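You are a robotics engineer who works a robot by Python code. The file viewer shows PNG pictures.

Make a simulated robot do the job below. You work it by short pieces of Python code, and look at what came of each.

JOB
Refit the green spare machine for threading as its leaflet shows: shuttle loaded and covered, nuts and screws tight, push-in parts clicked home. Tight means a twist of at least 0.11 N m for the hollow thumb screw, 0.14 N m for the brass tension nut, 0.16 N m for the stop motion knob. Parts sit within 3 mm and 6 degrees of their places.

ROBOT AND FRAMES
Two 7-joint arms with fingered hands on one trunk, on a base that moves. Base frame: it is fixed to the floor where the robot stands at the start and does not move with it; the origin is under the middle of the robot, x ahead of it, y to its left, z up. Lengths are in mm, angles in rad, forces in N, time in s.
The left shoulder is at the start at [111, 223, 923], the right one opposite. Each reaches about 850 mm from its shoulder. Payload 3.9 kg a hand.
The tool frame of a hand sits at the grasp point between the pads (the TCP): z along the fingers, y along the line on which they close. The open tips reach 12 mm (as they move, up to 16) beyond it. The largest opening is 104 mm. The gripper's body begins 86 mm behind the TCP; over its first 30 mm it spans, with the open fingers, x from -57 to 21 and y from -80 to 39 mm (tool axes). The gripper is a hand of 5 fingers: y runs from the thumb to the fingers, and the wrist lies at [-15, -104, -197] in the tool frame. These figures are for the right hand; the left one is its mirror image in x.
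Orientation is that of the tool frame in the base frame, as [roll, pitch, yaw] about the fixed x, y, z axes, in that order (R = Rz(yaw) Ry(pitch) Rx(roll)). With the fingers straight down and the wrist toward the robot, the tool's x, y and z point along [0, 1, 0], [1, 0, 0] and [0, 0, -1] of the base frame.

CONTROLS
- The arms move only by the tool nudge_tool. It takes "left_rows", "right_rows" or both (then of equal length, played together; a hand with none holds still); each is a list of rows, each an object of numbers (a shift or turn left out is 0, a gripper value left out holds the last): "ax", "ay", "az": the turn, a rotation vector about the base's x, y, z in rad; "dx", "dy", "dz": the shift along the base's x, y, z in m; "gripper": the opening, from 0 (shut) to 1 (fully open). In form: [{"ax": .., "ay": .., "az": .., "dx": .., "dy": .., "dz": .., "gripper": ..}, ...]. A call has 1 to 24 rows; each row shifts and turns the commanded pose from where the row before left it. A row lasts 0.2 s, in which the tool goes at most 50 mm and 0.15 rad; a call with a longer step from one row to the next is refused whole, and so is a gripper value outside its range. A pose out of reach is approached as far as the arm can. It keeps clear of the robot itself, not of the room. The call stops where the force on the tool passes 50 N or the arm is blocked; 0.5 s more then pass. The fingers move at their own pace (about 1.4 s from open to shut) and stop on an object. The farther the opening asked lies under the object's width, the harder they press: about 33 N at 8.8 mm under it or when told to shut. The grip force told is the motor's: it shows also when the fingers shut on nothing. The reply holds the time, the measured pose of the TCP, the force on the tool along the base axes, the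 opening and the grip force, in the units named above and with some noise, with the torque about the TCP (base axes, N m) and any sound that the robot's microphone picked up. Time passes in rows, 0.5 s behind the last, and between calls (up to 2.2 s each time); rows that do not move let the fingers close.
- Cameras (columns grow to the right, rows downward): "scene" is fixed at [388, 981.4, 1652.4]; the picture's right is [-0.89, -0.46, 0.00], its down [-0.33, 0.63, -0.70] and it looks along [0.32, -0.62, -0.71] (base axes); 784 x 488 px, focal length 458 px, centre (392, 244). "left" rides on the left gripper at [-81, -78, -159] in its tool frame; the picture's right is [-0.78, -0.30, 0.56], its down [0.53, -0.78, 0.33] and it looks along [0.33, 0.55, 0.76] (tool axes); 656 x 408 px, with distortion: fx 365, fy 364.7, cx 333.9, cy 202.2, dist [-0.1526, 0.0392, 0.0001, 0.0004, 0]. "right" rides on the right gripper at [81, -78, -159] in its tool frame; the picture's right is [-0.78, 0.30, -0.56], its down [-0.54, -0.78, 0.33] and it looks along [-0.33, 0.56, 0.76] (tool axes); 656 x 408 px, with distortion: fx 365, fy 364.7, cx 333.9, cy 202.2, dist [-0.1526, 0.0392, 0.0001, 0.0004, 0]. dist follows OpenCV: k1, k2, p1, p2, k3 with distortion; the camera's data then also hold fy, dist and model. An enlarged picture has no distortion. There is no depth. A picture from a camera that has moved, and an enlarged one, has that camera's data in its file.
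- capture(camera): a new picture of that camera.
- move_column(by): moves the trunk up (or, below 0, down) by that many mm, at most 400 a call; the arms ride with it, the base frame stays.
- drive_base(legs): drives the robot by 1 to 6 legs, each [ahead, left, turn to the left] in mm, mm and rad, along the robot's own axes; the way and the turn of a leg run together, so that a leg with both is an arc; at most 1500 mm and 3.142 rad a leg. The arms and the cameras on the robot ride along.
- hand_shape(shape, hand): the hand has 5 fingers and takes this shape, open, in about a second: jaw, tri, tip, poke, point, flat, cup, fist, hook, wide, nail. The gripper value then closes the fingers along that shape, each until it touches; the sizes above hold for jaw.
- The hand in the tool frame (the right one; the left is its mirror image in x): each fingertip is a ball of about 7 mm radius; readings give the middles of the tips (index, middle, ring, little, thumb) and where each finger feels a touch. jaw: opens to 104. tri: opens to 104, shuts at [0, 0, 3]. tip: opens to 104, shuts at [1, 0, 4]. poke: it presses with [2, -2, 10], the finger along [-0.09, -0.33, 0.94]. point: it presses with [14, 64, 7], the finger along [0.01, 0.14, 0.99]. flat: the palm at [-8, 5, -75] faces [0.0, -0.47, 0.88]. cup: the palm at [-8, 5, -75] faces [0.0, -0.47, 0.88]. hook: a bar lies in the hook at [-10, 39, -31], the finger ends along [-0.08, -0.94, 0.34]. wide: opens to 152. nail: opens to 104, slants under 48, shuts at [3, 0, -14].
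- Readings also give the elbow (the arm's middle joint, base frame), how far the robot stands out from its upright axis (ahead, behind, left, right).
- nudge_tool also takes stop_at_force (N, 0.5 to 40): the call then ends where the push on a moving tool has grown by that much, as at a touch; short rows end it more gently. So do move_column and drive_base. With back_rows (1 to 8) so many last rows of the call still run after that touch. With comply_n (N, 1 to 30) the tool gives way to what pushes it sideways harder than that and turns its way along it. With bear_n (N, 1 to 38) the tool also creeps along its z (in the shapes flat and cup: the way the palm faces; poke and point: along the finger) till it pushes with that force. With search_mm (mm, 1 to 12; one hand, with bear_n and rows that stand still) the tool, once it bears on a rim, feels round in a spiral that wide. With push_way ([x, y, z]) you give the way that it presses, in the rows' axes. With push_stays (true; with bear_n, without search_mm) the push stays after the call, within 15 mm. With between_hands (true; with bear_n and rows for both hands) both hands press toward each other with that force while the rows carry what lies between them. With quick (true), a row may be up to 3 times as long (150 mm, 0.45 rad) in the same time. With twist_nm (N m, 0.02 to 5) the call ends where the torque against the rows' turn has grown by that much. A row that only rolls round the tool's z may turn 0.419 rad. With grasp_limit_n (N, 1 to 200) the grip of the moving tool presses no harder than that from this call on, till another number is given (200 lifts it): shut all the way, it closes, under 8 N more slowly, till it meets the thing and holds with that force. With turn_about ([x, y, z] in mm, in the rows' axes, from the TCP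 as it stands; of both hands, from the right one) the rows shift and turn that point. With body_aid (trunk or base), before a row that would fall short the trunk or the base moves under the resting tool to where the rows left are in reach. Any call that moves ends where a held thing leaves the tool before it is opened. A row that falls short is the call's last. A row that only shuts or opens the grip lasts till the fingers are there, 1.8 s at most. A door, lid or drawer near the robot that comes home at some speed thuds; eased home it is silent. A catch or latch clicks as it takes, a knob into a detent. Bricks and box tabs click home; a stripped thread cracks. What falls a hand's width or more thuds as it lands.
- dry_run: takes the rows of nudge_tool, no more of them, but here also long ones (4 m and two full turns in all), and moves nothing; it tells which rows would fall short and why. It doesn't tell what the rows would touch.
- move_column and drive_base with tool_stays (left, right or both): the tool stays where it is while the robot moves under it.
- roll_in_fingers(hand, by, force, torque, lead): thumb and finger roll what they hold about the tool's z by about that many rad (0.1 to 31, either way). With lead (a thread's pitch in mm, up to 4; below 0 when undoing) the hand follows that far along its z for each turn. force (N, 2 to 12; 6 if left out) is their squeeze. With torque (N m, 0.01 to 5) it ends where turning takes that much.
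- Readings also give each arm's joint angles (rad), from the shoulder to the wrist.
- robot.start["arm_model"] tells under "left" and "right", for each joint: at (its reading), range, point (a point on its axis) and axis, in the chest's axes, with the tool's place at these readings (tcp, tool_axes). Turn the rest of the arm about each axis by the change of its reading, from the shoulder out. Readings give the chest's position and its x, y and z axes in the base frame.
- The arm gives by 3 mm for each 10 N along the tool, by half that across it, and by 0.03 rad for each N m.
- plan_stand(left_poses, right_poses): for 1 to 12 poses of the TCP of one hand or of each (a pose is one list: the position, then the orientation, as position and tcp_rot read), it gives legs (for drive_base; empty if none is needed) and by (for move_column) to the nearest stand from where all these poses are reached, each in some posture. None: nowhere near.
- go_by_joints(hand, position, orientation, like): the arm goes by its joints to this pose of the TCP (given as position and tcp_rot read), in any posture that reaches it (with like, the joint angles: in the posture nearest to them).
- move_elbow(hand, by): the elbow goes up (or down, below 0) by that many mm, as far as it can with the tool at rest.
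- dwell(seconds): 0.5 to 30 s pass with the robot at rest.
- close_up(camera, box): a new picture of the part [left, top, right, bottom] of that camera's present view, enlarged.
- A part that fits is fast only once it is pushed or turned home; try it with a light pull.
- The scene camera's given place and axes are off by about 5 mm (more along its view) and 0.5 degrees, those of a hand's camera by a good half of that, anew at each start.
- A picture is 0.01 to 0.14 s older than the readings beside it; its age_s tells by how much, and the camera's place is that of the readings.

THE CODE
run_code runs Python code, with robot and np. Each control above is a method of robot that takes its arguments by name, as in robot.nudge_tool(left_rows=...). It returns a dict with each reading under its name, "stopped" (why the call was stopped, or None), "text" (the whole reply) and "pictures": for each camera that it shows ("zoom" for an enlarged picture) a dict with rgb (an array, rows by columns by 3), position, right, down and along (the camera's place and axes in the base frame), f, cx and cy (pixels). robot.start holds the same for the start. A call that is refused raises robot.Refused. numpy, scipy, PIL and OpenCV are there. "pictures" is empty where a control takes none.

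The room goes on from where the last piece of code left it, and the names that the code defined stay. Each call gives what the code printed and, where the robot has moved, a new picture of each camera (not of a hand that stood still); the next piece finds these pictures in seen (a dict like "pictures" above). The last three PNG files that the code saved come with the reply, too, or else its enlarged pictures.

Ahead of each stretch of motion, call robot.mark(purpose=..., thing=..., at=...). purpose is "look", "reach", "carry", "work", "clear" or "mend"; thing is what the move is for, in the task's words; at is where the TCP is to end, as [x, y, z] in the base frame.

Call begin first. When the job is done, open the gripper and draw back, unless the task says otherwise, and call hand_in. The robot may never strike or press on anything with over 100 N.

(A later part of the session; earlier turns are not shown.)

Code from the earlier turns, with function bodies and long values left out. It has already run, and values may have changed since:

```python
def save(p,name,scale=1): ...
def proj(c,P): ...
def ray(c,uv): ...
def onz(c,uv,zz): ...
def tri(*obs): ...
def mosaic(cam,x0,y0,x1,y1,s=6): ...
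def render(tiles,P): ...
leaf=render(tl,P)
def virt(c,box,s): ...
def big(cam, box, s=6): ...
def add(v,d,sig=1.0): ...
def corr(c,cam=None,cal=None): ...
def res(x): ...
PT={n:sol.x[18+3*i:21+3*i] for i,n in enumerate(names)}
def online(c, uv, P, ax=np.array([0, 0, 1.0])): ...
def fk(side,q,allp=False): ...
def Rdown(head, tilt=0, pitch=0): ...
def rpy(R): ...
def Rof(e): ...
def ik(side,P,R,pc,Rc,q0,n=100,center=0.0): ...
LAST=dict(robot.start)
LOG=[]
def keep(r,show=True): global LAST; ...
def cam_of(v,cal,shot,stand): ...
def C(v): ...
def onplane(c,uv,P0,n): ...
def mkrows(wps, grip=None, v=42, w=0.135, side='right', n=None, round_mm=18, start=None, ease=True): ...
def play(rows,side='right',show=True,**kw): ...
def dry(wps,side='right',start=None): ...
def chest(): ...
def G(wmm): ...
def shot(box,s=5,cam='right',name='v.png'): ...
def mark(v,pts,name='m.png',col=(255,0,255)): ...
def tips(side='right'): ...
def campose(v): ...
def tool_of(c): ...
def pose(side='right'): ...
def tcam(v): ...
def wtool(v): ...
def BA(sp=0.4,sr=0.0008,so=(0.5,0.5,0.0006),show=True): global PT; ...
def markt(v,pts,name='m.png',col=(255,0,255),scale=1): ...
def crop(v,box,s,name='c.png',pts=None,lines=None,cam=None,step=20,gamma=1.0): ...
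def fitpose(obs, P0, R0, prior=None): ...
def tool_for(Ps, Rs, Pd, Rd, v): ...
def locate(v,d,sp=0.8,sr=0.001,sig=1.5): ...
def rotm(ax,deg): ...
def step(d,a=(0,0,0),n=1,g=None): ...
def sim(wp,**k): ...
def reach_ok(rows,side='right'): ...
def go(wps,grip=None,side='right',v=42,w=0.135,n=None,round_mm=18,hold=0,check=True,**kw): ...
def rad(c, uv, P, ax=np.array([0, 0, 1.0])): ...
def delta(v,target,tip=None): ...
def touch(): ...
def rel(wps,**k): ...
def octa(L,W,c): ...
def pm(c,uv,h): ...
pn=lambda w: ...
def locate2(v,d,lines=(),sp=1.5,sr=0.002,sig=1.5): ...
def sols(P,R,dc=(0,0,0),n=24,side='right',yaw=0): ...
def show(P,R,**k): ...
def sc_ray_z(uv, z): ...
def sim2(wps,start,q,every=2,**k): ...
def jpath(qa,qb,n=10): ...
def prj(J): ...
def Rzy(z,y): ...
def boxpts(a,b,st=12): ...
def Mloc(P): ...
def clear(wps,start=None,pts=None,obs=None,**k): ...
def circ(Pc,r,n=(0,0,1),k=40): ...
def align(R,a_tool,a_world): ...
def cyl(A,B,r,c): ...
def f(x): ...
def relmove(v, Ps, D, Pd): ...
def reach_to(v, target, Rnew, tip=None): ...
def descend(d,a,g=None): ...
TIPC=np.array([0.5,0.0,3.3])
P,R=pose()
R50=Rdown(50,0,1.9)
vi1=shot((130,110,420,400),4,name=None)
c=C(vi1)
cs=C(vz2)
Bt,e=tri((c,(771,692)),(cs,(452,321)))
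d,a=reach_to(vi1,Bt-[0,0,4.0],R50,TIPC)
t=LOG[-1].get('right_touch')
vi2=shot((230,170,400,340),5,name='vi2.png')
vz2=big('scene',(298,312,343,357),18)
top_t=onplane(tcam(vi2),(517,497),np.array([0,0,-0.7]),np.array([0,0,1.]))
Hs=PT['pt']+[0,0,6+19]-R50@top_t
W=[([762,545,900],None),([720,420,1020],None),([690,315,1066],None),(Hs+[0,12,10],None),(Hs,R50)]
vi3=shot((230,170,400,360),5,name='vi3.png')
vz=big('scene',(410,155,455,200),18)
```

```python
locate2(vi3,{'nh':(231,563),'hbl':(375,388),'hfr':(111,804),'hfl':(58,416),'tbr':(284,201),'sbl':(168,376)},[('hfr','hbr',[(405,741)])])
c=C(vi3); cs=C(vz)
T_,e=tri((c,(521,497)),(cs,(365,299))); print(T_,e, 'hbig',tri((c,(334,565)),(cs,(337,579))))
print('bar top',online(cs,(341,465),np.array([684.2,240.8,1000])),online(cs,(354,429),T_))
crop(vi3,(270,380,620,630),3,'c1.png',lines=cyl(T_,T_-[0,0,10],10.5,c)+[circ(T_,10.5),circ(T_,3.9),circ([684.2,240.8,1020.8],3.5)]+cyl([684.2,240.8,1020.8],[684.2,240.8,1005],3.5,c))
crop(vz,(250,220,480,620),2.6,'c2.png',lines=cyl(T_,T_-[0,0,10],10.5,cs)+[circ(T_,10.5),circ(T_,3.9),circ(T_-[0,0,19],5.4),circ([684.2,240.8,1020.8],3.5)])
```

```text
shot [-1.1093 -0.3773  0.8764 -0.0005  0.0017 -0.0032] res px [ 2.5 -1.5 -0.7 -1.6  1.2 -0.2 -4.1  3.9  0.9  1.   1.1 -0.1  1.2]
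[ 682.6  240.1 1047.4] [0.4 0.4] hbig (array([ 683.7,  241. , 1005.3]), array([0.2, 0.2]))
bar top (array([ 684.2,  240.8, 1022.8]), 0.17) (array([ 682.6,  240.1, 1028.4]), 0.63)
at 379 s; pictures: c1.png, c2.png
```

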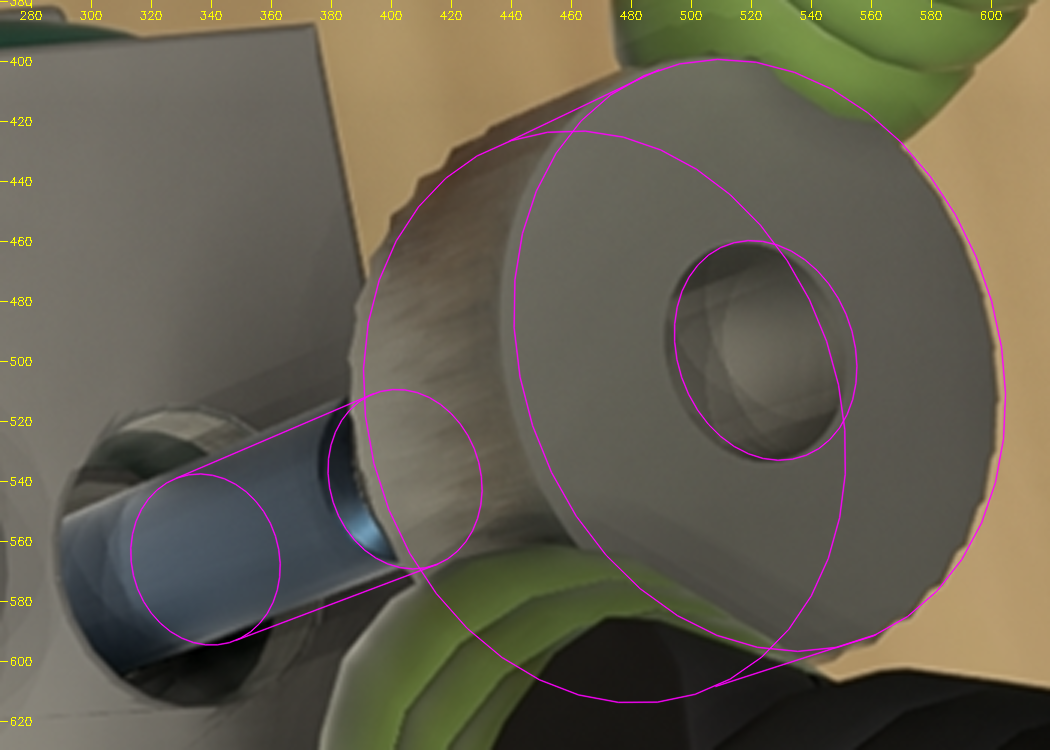

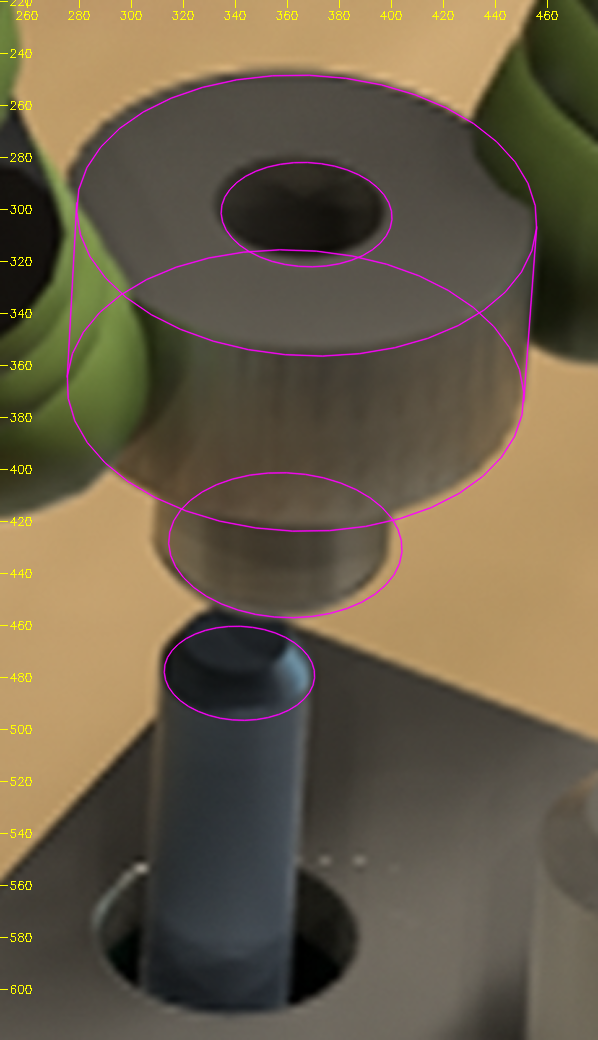

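```python
r=play(step([1.3,0.3,-2.5],n=2)+step([0,0,-9],n=4)+step([0,0,-10],n=3)+step([0,0,-9],n=4),stop_at_force=2.5); touch()
vi4=shot((230,170,400,360),5,name='vi4.png')
vz=big('scene',(410,155,455,200),18); save(vz,'vz.png')
```

```text
t 382.2 P [686.6, 242.0, 1021.2] rot [3.103, 0.002, 2.439] F [-0.2, -1.1, 1.0] T [-0.02, 0.04, 0.0] w 15.2 g 5.2 | stop: stopped in row 13 (right hand): the force on the tool changed by as much as was asked; the commanded pose now lies on the row's line, as far along as the tool got | ["right joints allow a turn about the tool's z of: [3.665, -2.269]", "stopped in row 13 (right hand): the force on the tool changed by as much as was asked; the commanded pose now lies on the row's line, as far along as the tool got"]
   tips [[0.9, 14.4, 3.7], [0.3, -17.8, 2.4]] touch [[0.6, 9.4, 4.6], None, None, None, [0.8, -12.6, 3.4]]
at 382 s; pictures: scene, right, vi4.png, vz.png
```

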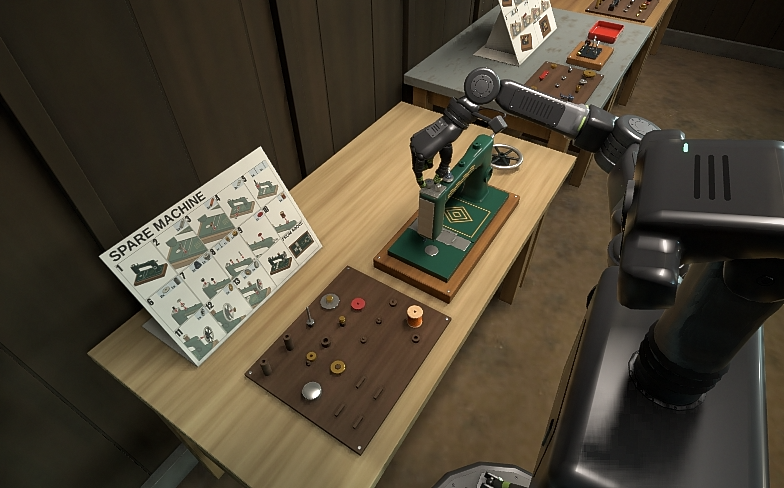

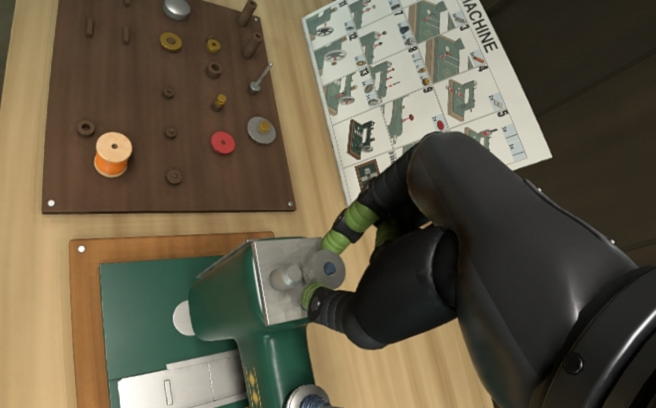

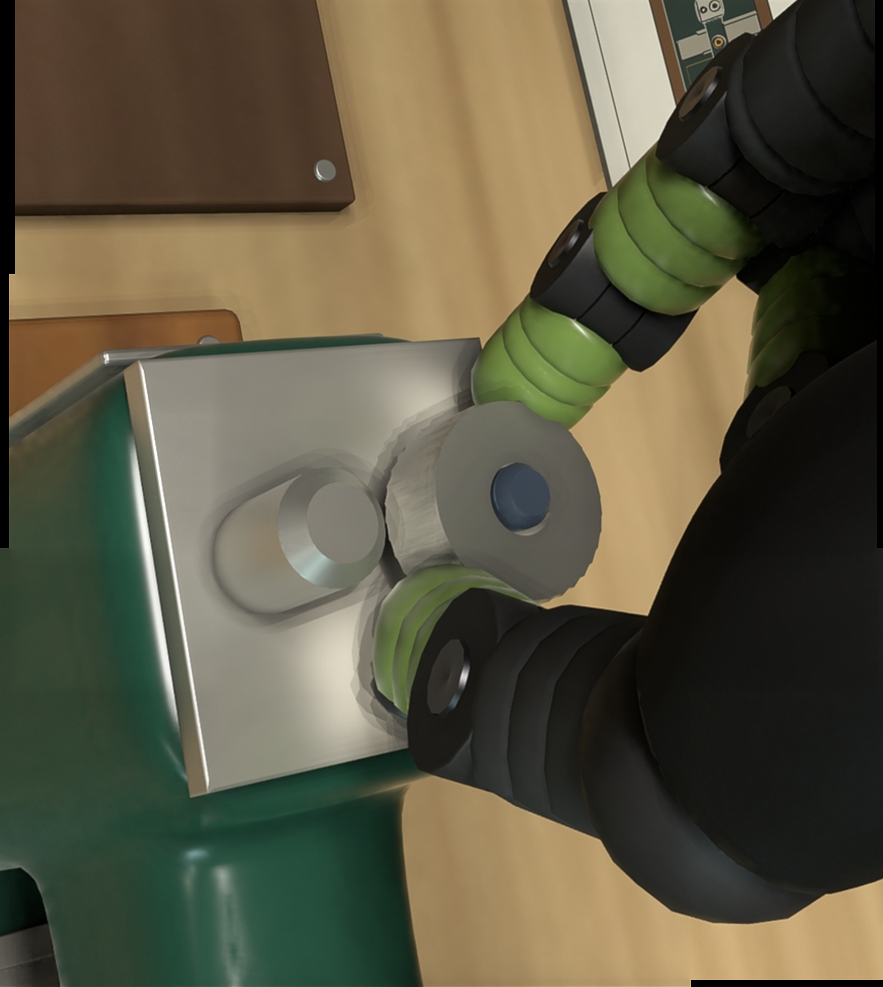

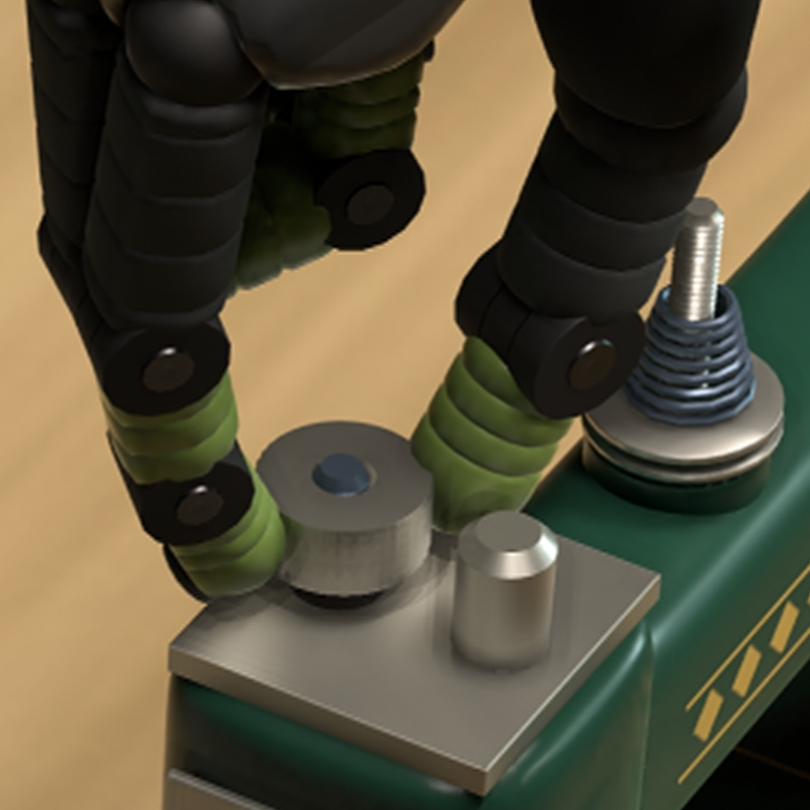

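```python
locate2(vi4,{'nh':(343,522),'hbl':(481,338),'hfr':(208,793),'hfl':(142,361),'tbr':(324,170)},[('hfr','hbr',[(405,748)])])
c=C(vi4); cs=C(vz); T_,e=tri((c,(520,497)),(cs,(344,474))); print(T_,e)
Pw,Rw=wtool(vi4); print('axis in tool',Rw.T@(T_-Pw))
R86=Rdown(86,0,1.0)
d,a=reach_to(vi4,T_-[0,0,3.6],R86,np.array([0.6,-0.4,3.3])); print(d,a)
rows=[{'gripper':G(27)}]+step(d,a,n=3)
print(robot.dry_run(right_rows=rows)['text'])
robot.mark(purpose='work',thing='hollow thumb screw',at=(pose()[0]+d).tolist())
r=play(rows); print(LAST['right_joint angles'])
vi5=shot((230,170,400,360),5,name='vi5.png')
```

```text
shot [-1.5667  0.7963  1.1368  0.001   0.0012 -0.0034] res px [ 2.4 -1.1 -1.5 -2.6  1.4 -1.2 -3.6  4.7  1.7 -0.1 -0.1]
[ 683.5  241.1 1021.5] [0.4 0.4]
axis in tool [ 0.58543675 -1.89288055 -1.99900613]
[-1.10114946 -0.82272211  1.62776215] [-0.01872481  0.01209661  0.63107101]
every row is in reach
right fingertips at the last pose, as now bent (base frame): [[686.0, 257.0, 1018.0], [694.0, 239.0, 1079.0], [710.0, 235.0, 1086.0], [722.0, 233.0, 1091.0], [684.0, 225.0, 1018.0]]
t 385.1 P [684.6, 243.0, 1020.4] rot [3.121, -0.007, 3.072] F [-0.4, -0.3, 0.9] T [0.02, -0.02, -0.01] w 27.5 g 0.1 | stop: None | ["right joints allow a turn about the tool's z of: [4.189, -1.571]"]
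[1.377, 1.183, -0.99, 1.283, 2.049, -1.749, -1.292]
at 385 s; pictures: scene, right, vi5.png
```

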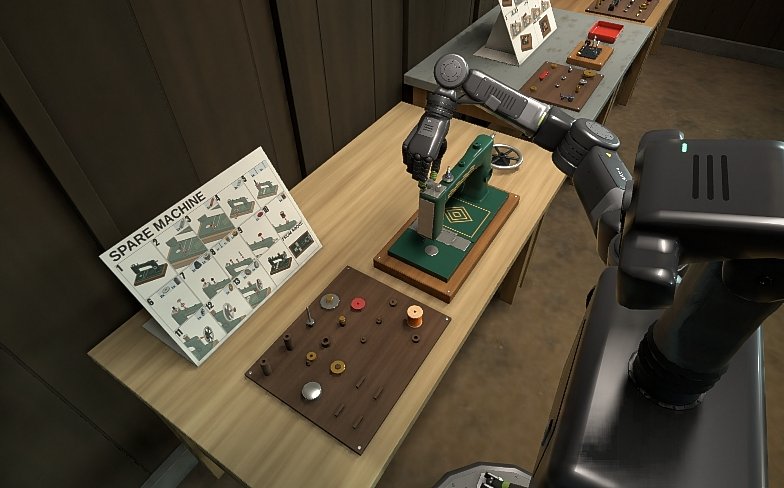

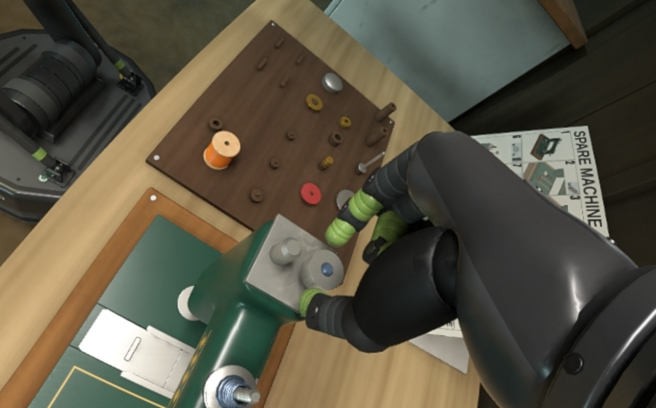

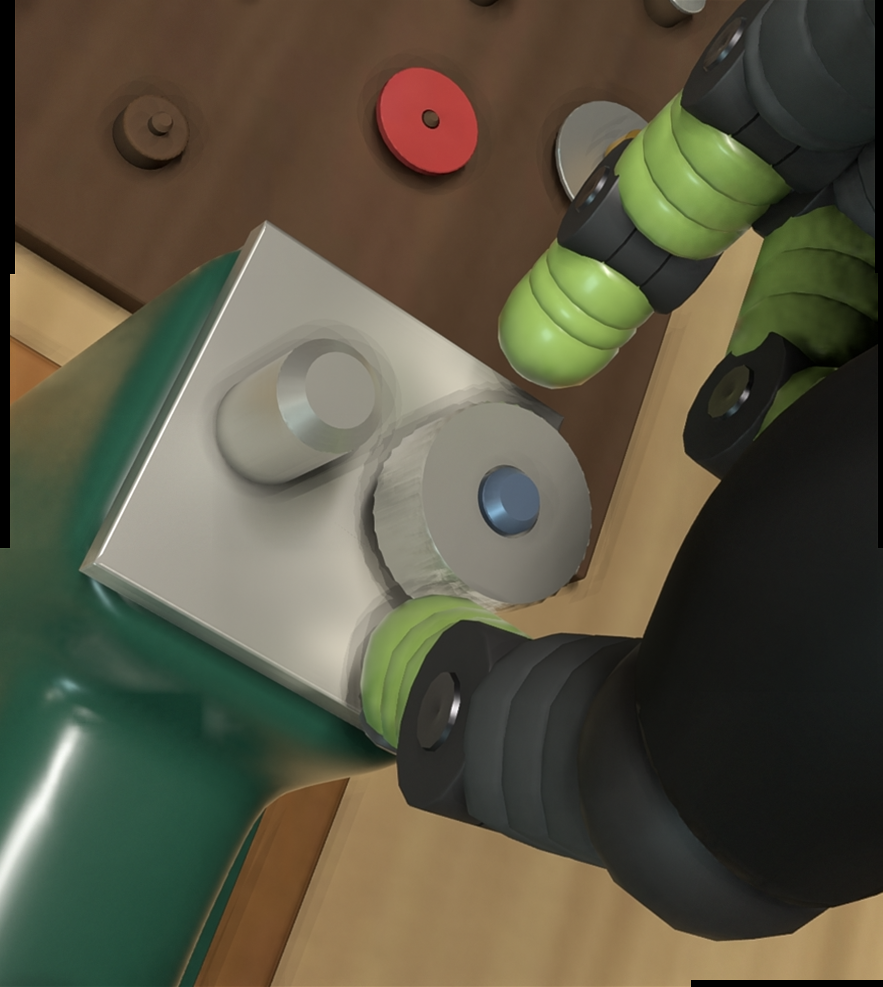

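```python
locate2(vi5,{'nh':(339,391),'hfr':(93,568),'hfl':(266,225),'hbr':(585,578) if False else (585,578),'felt':(430,118)} if False else {'nh':(339,391),'hfr':(93,568),'hfl':(266,225),'felt':(430,118)})
c=C(vi5); Q,e=online(c,(509,500),np.array([683.8,241.0,1000])); Pw,Rw=wtool(vi5); print(Q,e,Rw.T@(Q-Pw), onplane(tcam(vi5),(509,500),np.array([0,0,-0.3]),np.array([0,0,1.])))
```

```text
shot [-0.1149 -0.6208  2.3332 -0.0004  0.0013 -0.0006] res px [ 2.5  0.8  1.1 -1.8 -4.6  1.   1.3  0.3]
[ 683.8  241.  1020.9] 0.54 [ 1.39418509 -3.216974   -1.22141521] [ 1.3030483  -2.37716759 -0.3       ]
at 385 s; pictures: none, as the robot has not moved
```

```python
sh=Rw@np.array([0.6,-2.3,0]); r=play(step(sh,n=1))
r=keep(robot.roll_in_fingers(hand='right',by=6.3,force=6,torque=0.14,lead=1.0),'full')
vi6=shot((230,170,400,360),5,name='vi6.png')
vz=big('scene',(410,155,455,200),18); save(vz,'vz.png')
```

```text
t 385.8 P [684.9, 241.5, 1022.1] rot [3.121, -0.007, 3.072] F [0.7, 0.2, -0.2] T [0.01, 0.01, 0.0] w 27.5 g 0.1 | stop: None | ["right joints allow a turn about the tool's z of: [4.189, -1.571]"]
clock: 406.6
left_position: [601.0, 1056.5, 1182.0]
left_tcp_rot: [-3.138, 0.002, 1.569]
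left_wrist_force: [0.1, 0.4, -0.1]
left_mean force: [0.0, 0.01, 0.09]
left_ft_torque: [0.0, 0.03, -0.02]
left_grip_width: 103.8
left_gripper_force: 0.0
left_shape: jaw
left_fingertips: [[-6.6, 57.7, 2.4], [10.9, 58.6, 4.1], [27.6, 59.1, 0.4], [42.6, 57.0, -19.1], [0.0, -59.1, 2.5]]
left_joint angles: [0.349, 1.805, 0.353, 2.012, 1.768, -1.47, 0.513]
left_elbow: [264.1, 1201.9, 1239.4]
right_position: [684.6, 240.9, 1020.5]
right_tcp_rot: [3.121, -0.007, 3.072]
right_wrist_force: [0.1, -0.2, -0.7]
right_mean force: [-0.07, -1.08, 0.3]
right_ft_torque: [0.01, -0.01, -0.03]
right_grip_width: 26.0
right_gripper_force: 0.2
right_shape: tip
right_fingertips: [[3.9, 19.9, 4.3], [-7.4, -2.2, -49.7], [-25.4, -7.5, -58.6], [-36.1, -6.6, -64.6], [-5.3, -19.8, 3.6]]
right_joint angles: [1.374, 1.185, -0.988, 1.279, 2.049, -1.752, -1.297]
right_elbow: [404.6, 138.3, 1127.0]
trunk travel left (down, up): [-270.0, 122.0]
robot x, y, heading: [242.5, 664.2, -0.003]
stands out: [508.0, 384.0, 613.0, 590.0]
chest position: [227.6, 662.1, 1154.9]
chest axes: [[0.9985, -0.0029, -0.0548], [0.0029, 1.0, 0.0002], [0.0548, -0.0003, 0.9985]]
fingers rolled: 6.283
strokes: 9
at 407 s; pictures: scene, vi6.png, vz.png
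```

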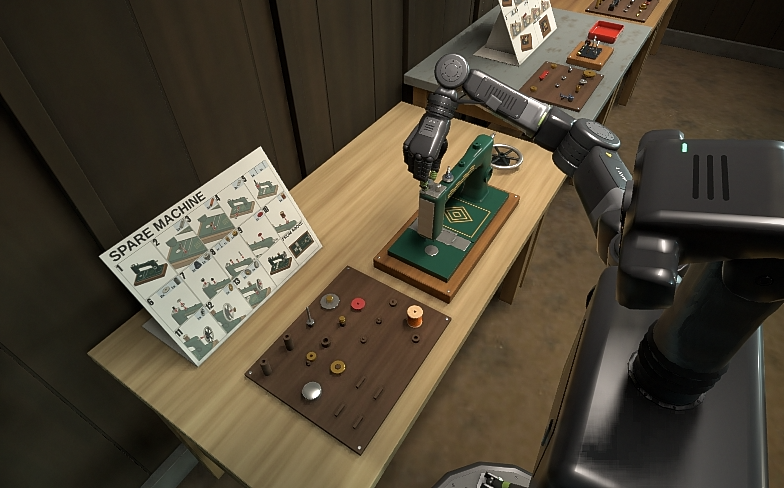

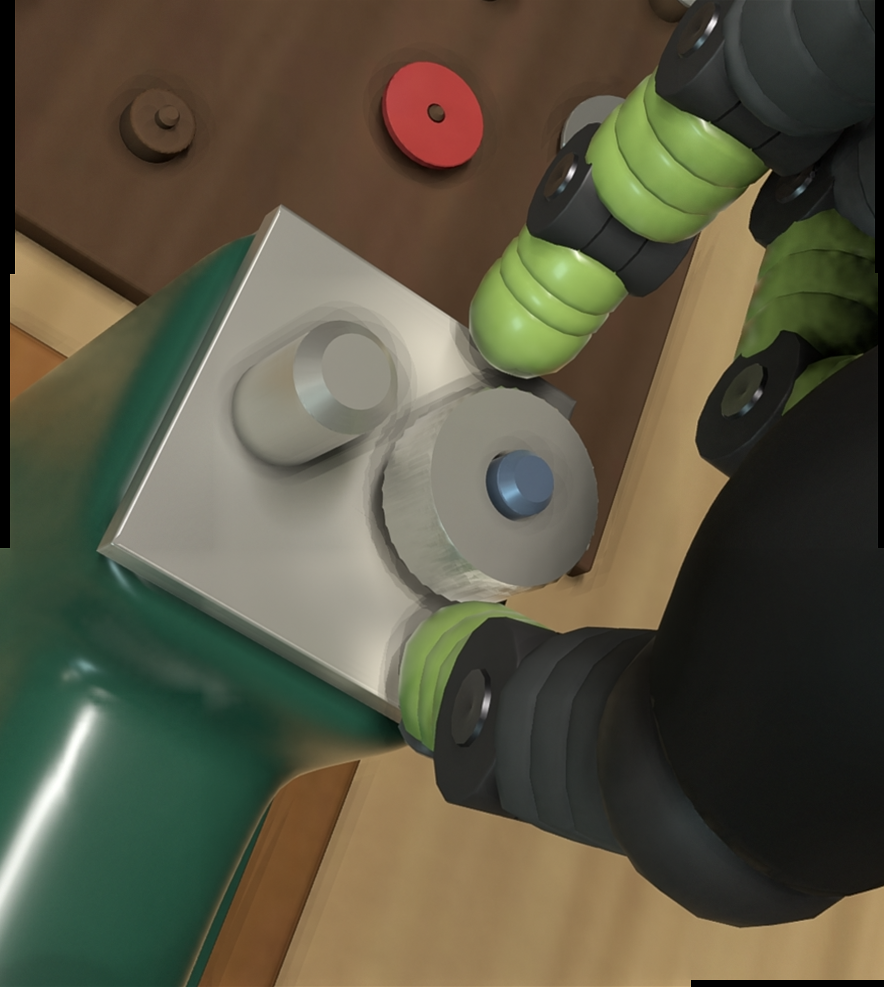

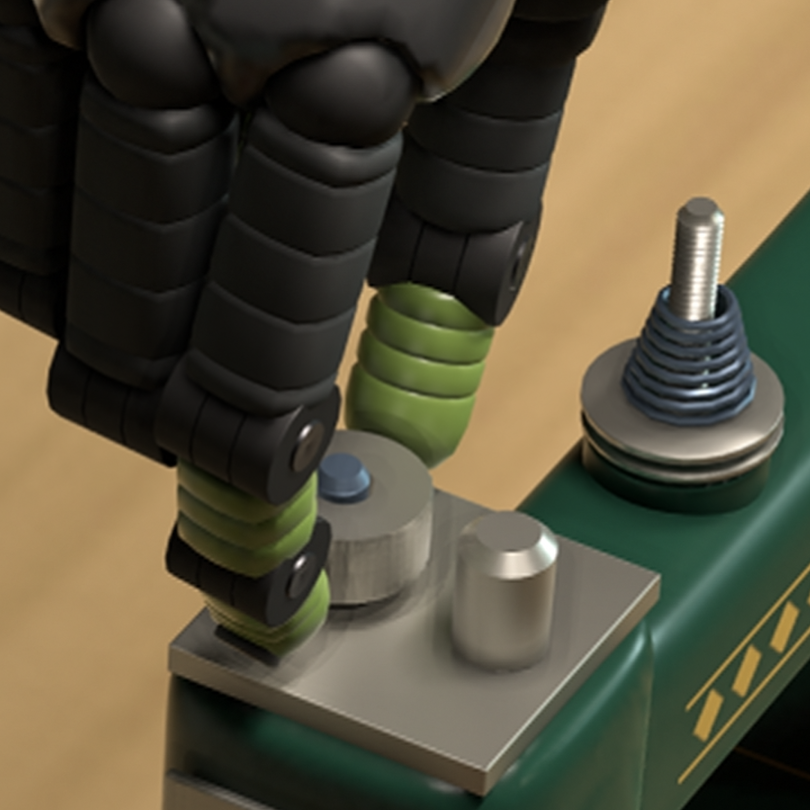

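```python
locate2(vi6,{'nh':(356,371),'hfr':(110,548),'hfl':(281,208),'felt':(436,113)})
c=C(vi6); cs=C(vz); Pw,Rw=wtool(vi6); t=np.array(LAST['right_fingertips'],float)
print('TCP',Pw,'balls',(Pw+Rw@t[0]).round(1),(Pw+Rw@t[4]).round(1))
print(online(c,(516,486),np.array([683.8,241.0,1000])),online(cs,(344,484),np.array([683.8,241.0,1000])))
for z in (1020.0,):
    Q=np.array([683.7,241.0,z]); crop(vz,(250,400,480,640),4,'c2.png',lines=[circ(Q,10.5),circ(Q-[0,0,10],10.5),circ([683.7,241,1005.1],10.5)])
```

```text
shot [-1.5344  0.9237  2.3278  0.0004  0.0007 -0.0006] res px [ 2.   1.3  1.5 -2.  -4.7  1.1  1.3 -0.3]
TCP [ 684.90278469  242.01796225 1018.41342439] balls [ 682.4  262.2 1014.6] [ 688.8  222.  1014.4]
(array([ 683.8,  241. , 1019.2]), 0.4) (array([ 683.8,  241. , 1020.2]), 0.04)
at 407 s; pictures: c2.png
```

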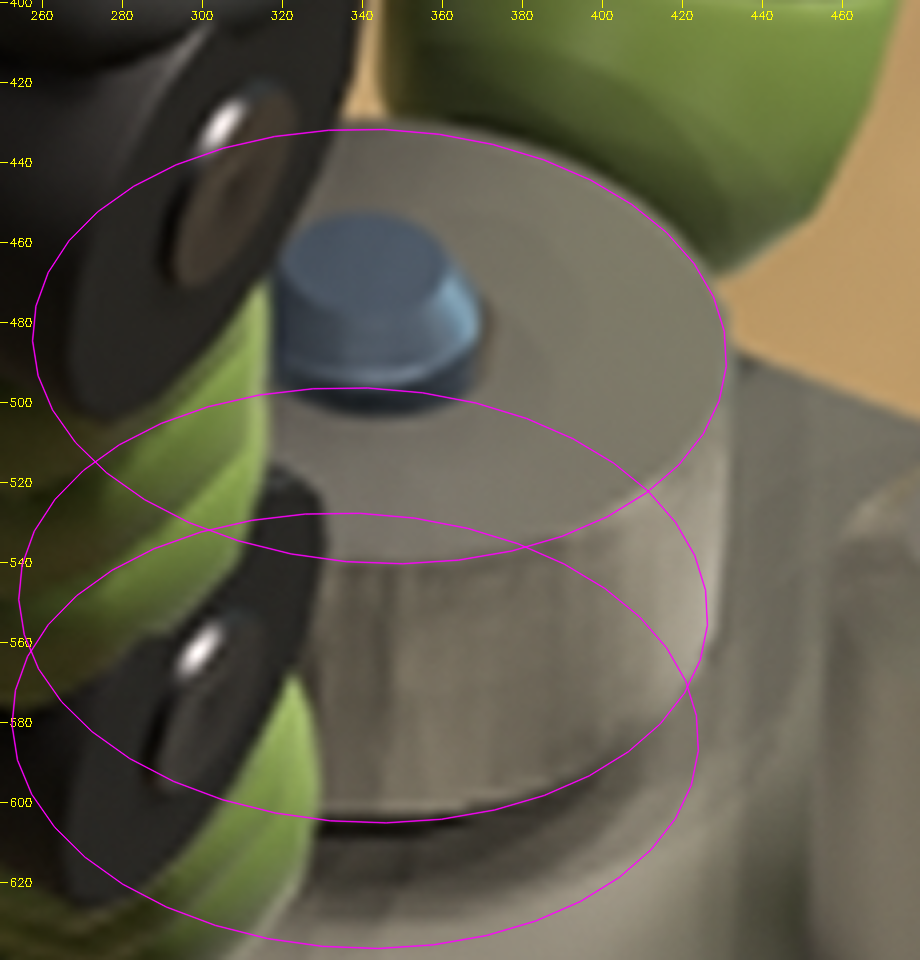

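```python
r=keep(robot.roll_in_fingers(hand='right',by=20,force=6,torque=0.15,lead=0.7),False); print('\n'.join(l for l in r['text'].split('\n') if not l.startswith('left_')))
vi7=shot((230,170,400,360),5,name='vi7.png')
vz=big('scene',(410,155,455,200),18); Q=np.array([683.7,241.0,1015.1]); crop(vz,(150,380,600,720),2.2,'c2.png',lines=[circ(Q,10.5),circ(Q-[0,0,10],10.5)])
```

```text
clock: 471.3
right_position: [685.6, 241.0, 1017.3]
right_tcp_rot: [3.119, -0.01, 3.07]
right_wrist_force: [0.0, -0.2, 0.2]
right_ft_torque: [-0.02, 0.0, 0.02]
right_grip_width: 40.9
right_gripper_force: 0.1
right_shape: tip
right_fingertips: [[0.6, 26.5, 3.9], [-8.4, -4.2, -47.1], [-24.9, -7.1, -55.2], [-35.1, -8.1, -61.5], [-0.5, -27.8, 2.8]]
right_joint angles: [1.349, 1.18, -0.958, 1.279, 2.037, -1.754, -1.292]
right_elbow: [402.2, 143.0, 1126.1]
trunk travel left (down, up): [-270.0, 122.0]
robot x, y, heading: [242.5, 664.2, -0.003]
stands out: [509.0, 384.0, 613.0, 590.0]
chest position: [227.7, 662.1, 1154.9]
chest axes: [[0.9985, -0.0029, -0.0549], [0.0029, 1.0, 0.0002], [0.0549, -0.0003, 0.9985]]
fingers rolled: 17.139
strokes: 26
stopped: the twist at the wrist rose to the torque asked for
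at 471 s; pictures: scene, right, vi7.png, c2.png
```

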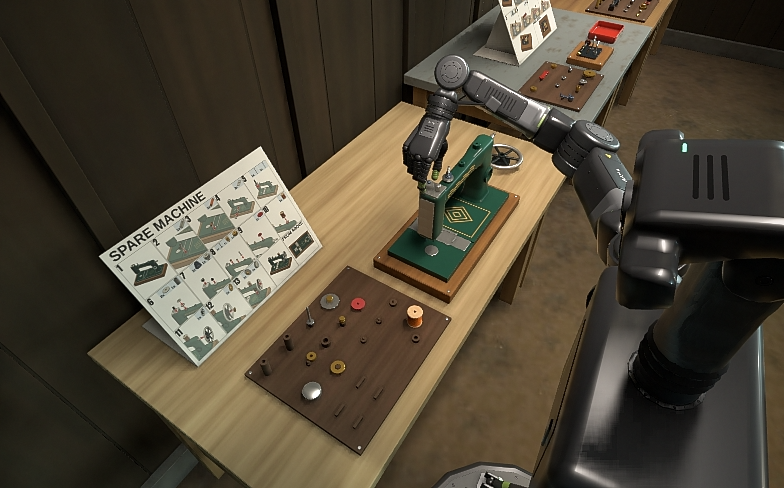

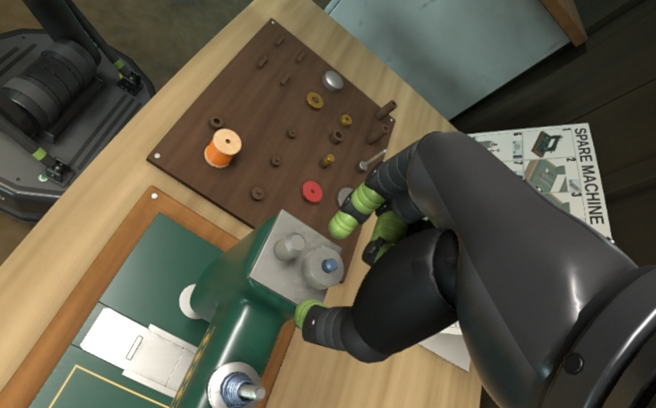

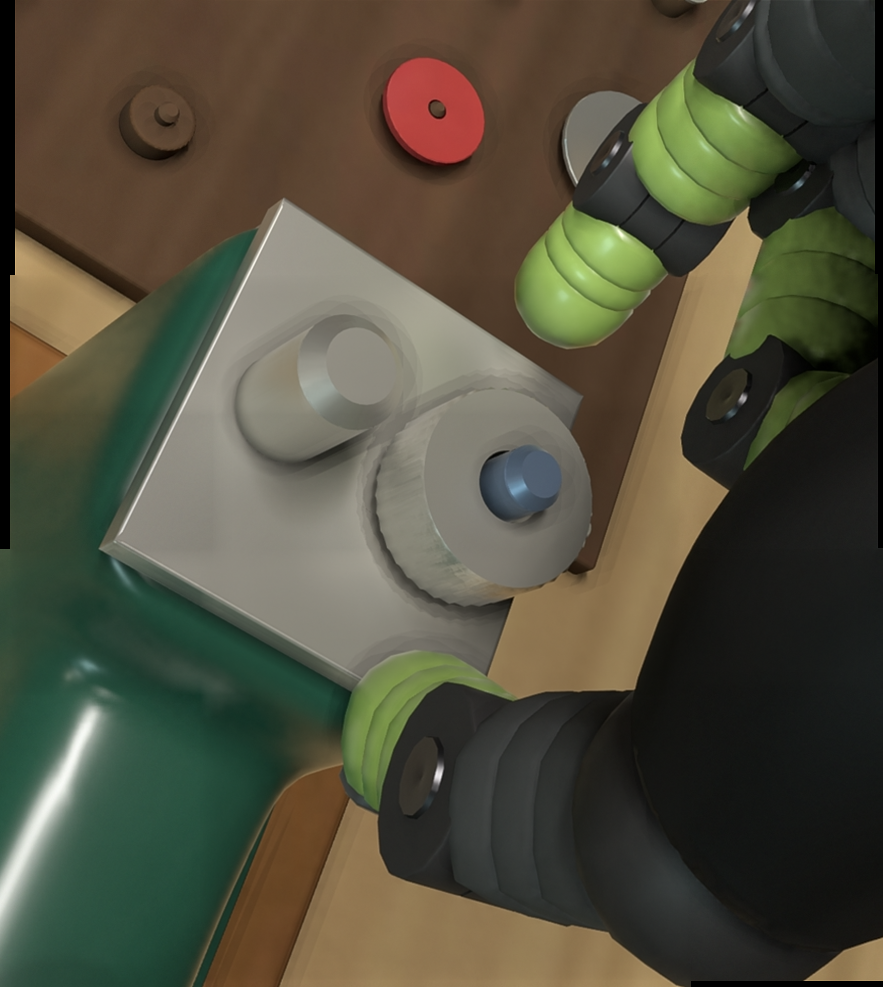

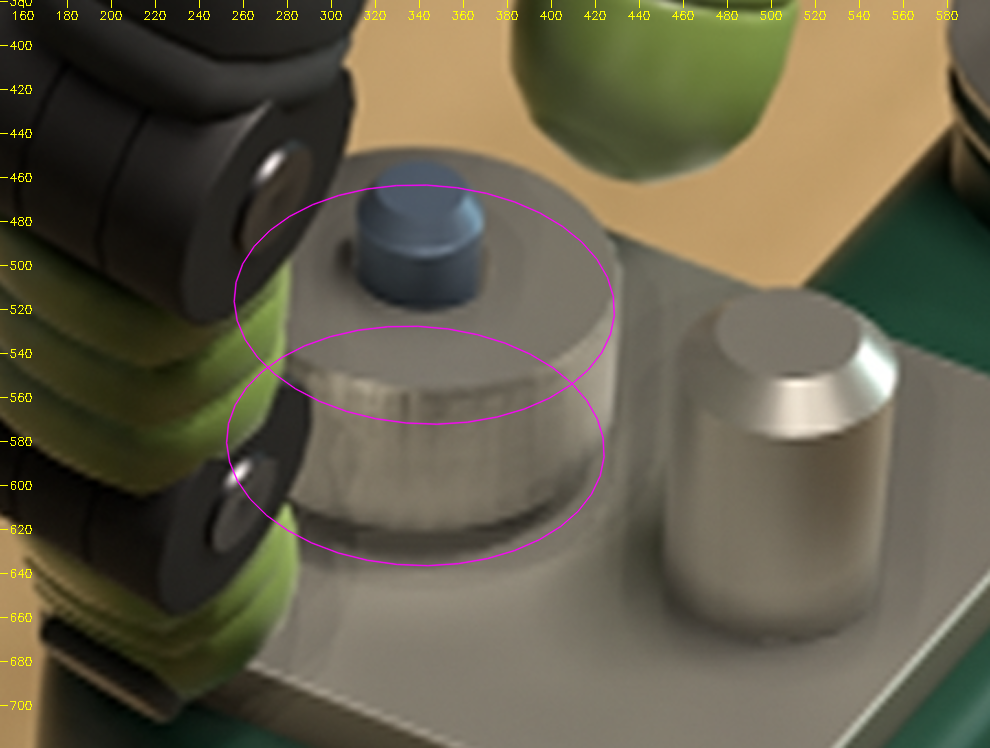

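```python
r=play(step([0,0,1.6],n=1,g=G(27)))
r=keep(robot.roll_in_fingers(hand='right',by=1.5,force=8,torque=0.17,lead=0.5),False); print('\n'.join(l for l in r['text'].split('\n') if not l.startswith(('left_','chest','trunk','robot','stands'))))
vi8=shot((230,170,400,360),5,name='vi8.png')
vz=big('scene',(410,155,455,200),18); Q=np.array([683.7,241.0,1017.6]); crop(vz,(150,380,600,720),2.2,'c2.png',lines=[circ(Q,10.5),circ(Q-[0,0,10],10.5)])
```

```text
t 472.0 P [685.5, 241.0, 1019.9] rot [3.121, -0.009, 3.068] F [0.4, 0.2, -0.4] T [-0.03, 0.01, -0.05] w 33.0 g 0.1 | stop: None | ["right joints allow a turn about the tool's z of: [4.189, -1.571]"]
clock: 490.0
right_position: [684.5, 239.8, 1020.3]
right_tcp_rot: [3.119, -0.011, 3.084]
right_wrist_force: [0.2, 0.0, 0.5]
right_ft_torque: [0.0, 0.03, -0.03]
right_grip_width: 39.1
right_gripper_force: 0.0
right_shape: tip
right_fingertips: [[0.3, 26.6, 4.0], [-9.5, -4.8, -48.1], [-25.2, -6.8, -55.9], [-36.7, -8.6, -61.1], [-0.9, -26.9, 2.9]]
right_joint angles: [1.337, 1.168, -0.929, 1.269, 2.028, -1.78, -1.299]
right_elbow: [406.4, 144.0, 1122.7]
fingers rolled: 1.134
strokes: 2
stopped: the twist at the wrist rose to the torque asked for
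at 490 s; pictures: scene, vi8.png, c2.png
```

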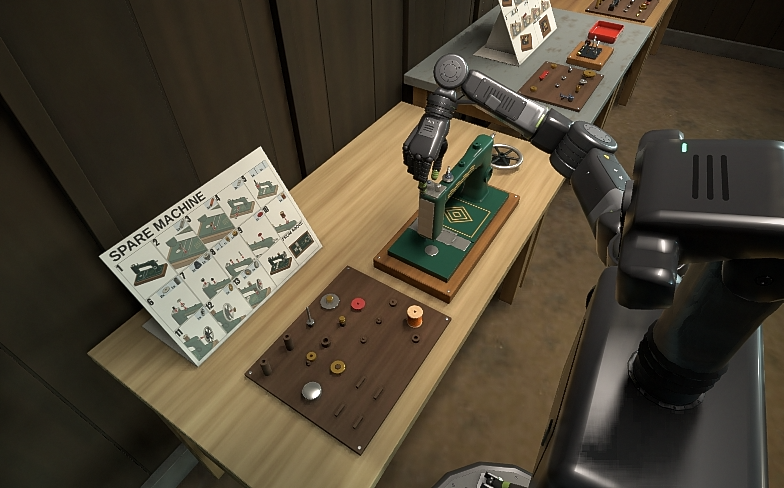

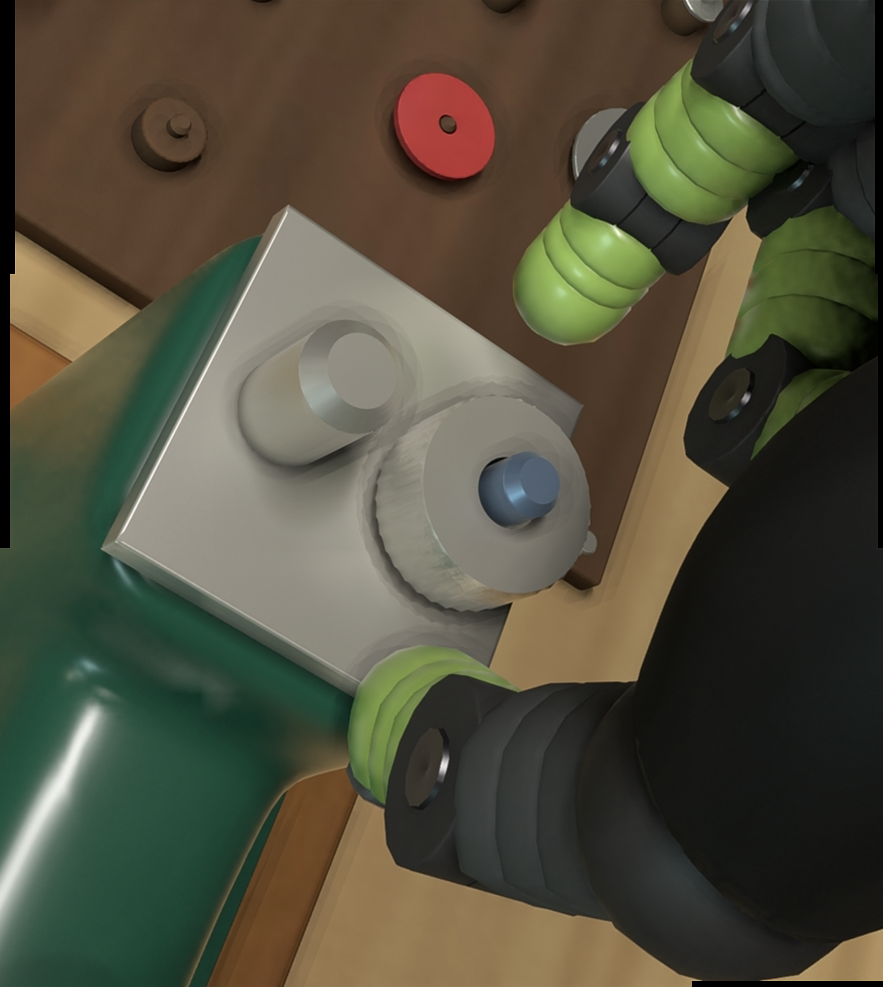

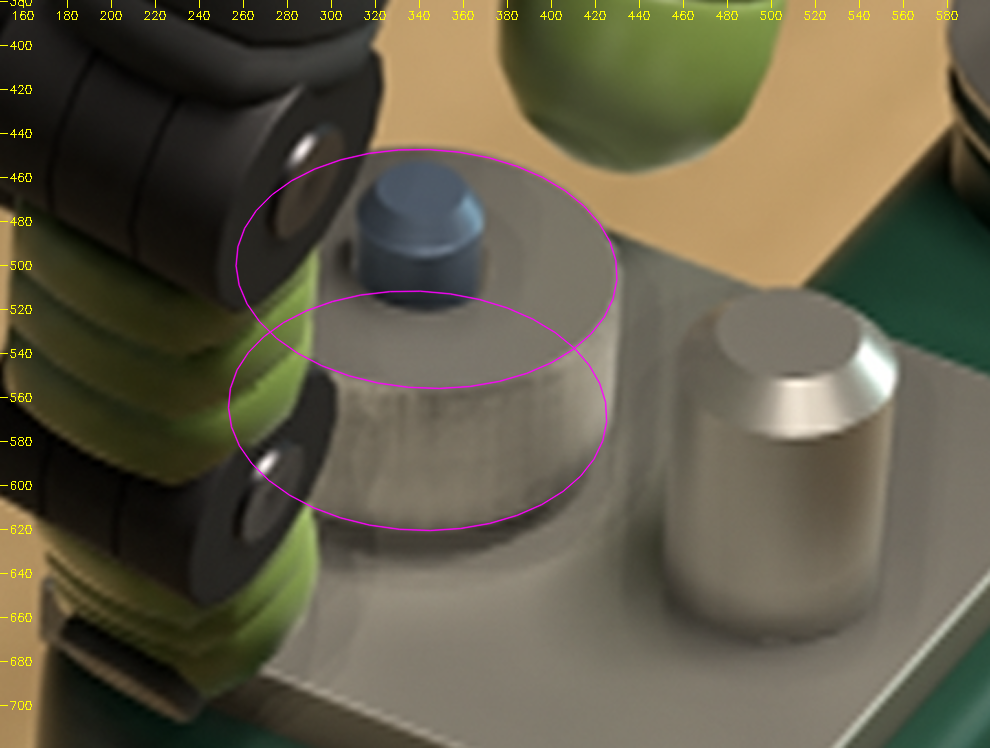

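```python
import inspect
from PIL import Image
Image.fromarray(leaf).save('leaf.png')
s=robot.capture(camera='scene')['pictures']['scene']; Image.fromarray(s['rgb']).resize((1568,976),Image.BICUBIC).save('sc.png')
s=robot.capture(camera='right')['pictures']['right']; Image.fromarray(s['rgb']).resize((1312,816),Image.BICUBIC).save('r.png')
```

```text
at 490 s; pictures: sc.png, r.png
```

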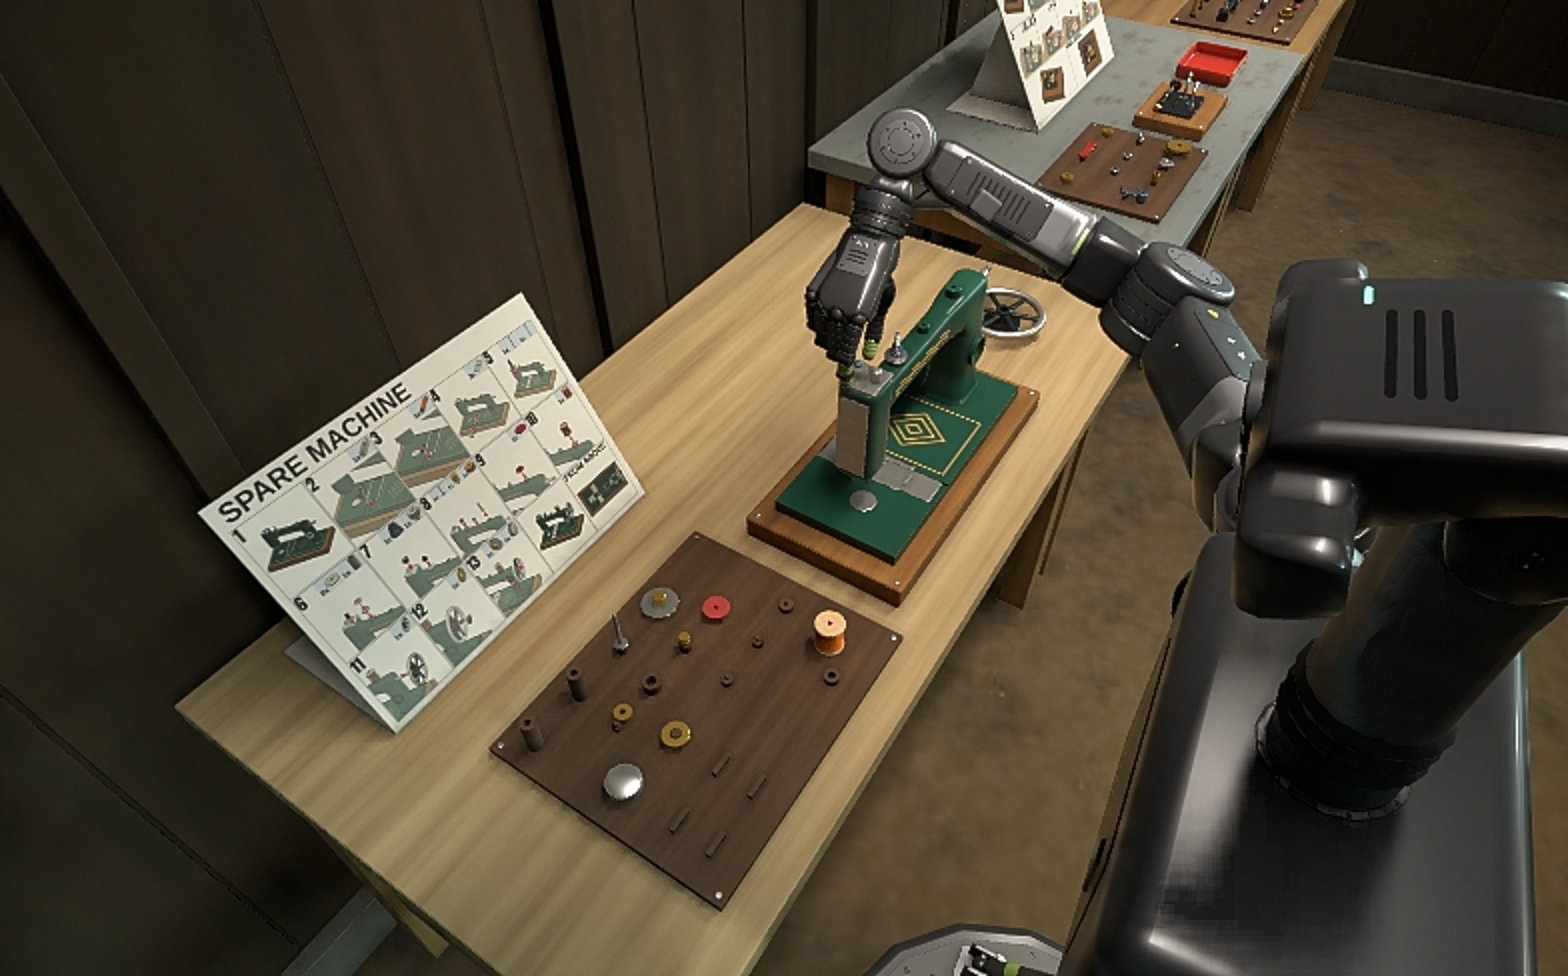

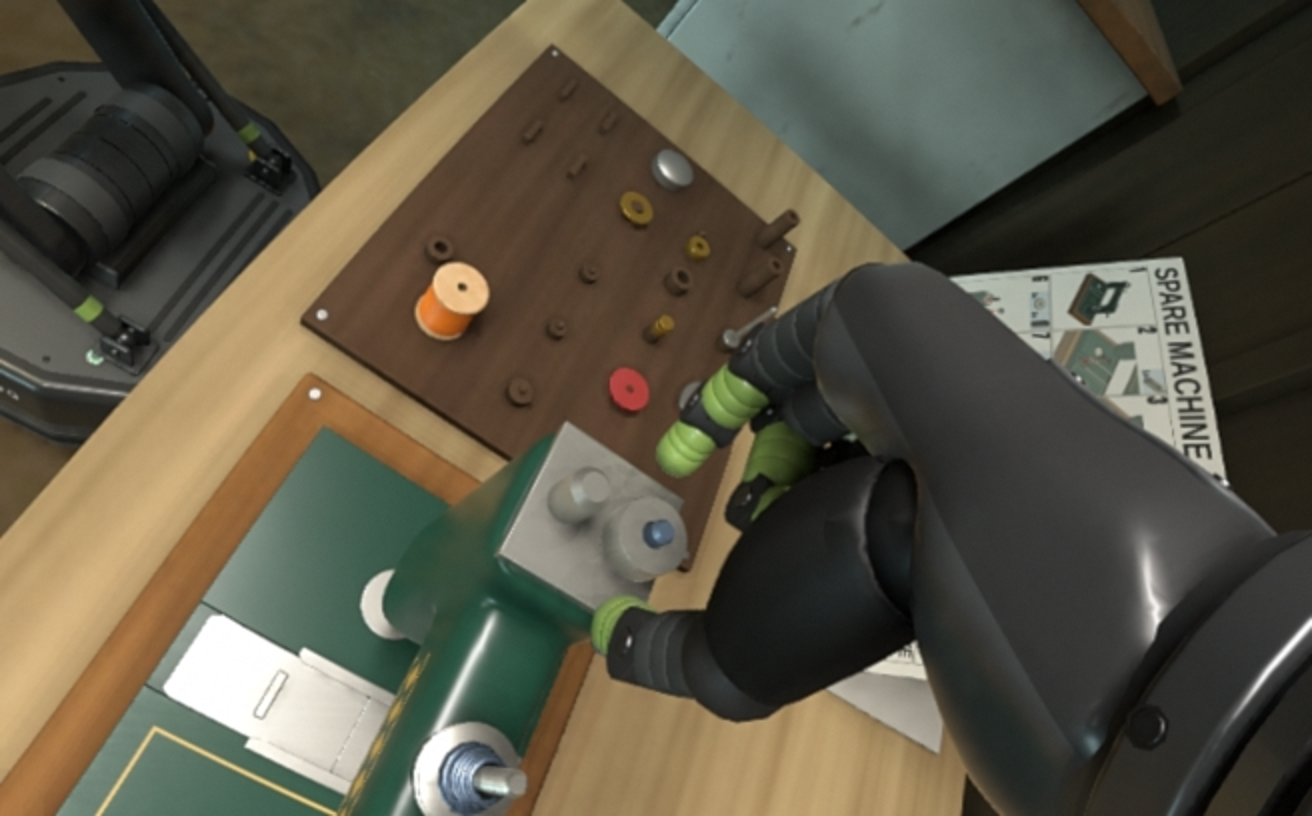

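```python
Image.fromarray(leaf).save('leaf.png')
print(leaf.shape)
```

```text
(1500, 2100, 3)
at 490 s; pictures: none, as the robot has not moved
```

View leaf.png

```text
The path leaf.png is not an absolute path, it should start with `/`. Maybe you meant /leaf.png?
```

```python
Image.fromarray(leaf[520:1500,0:2100]).save('leaf_b.png')
import os; print(os.getcwd())
```

```text
/workdir/runs/start0
at 490 s; pictures: none, as the robot has not moved
```

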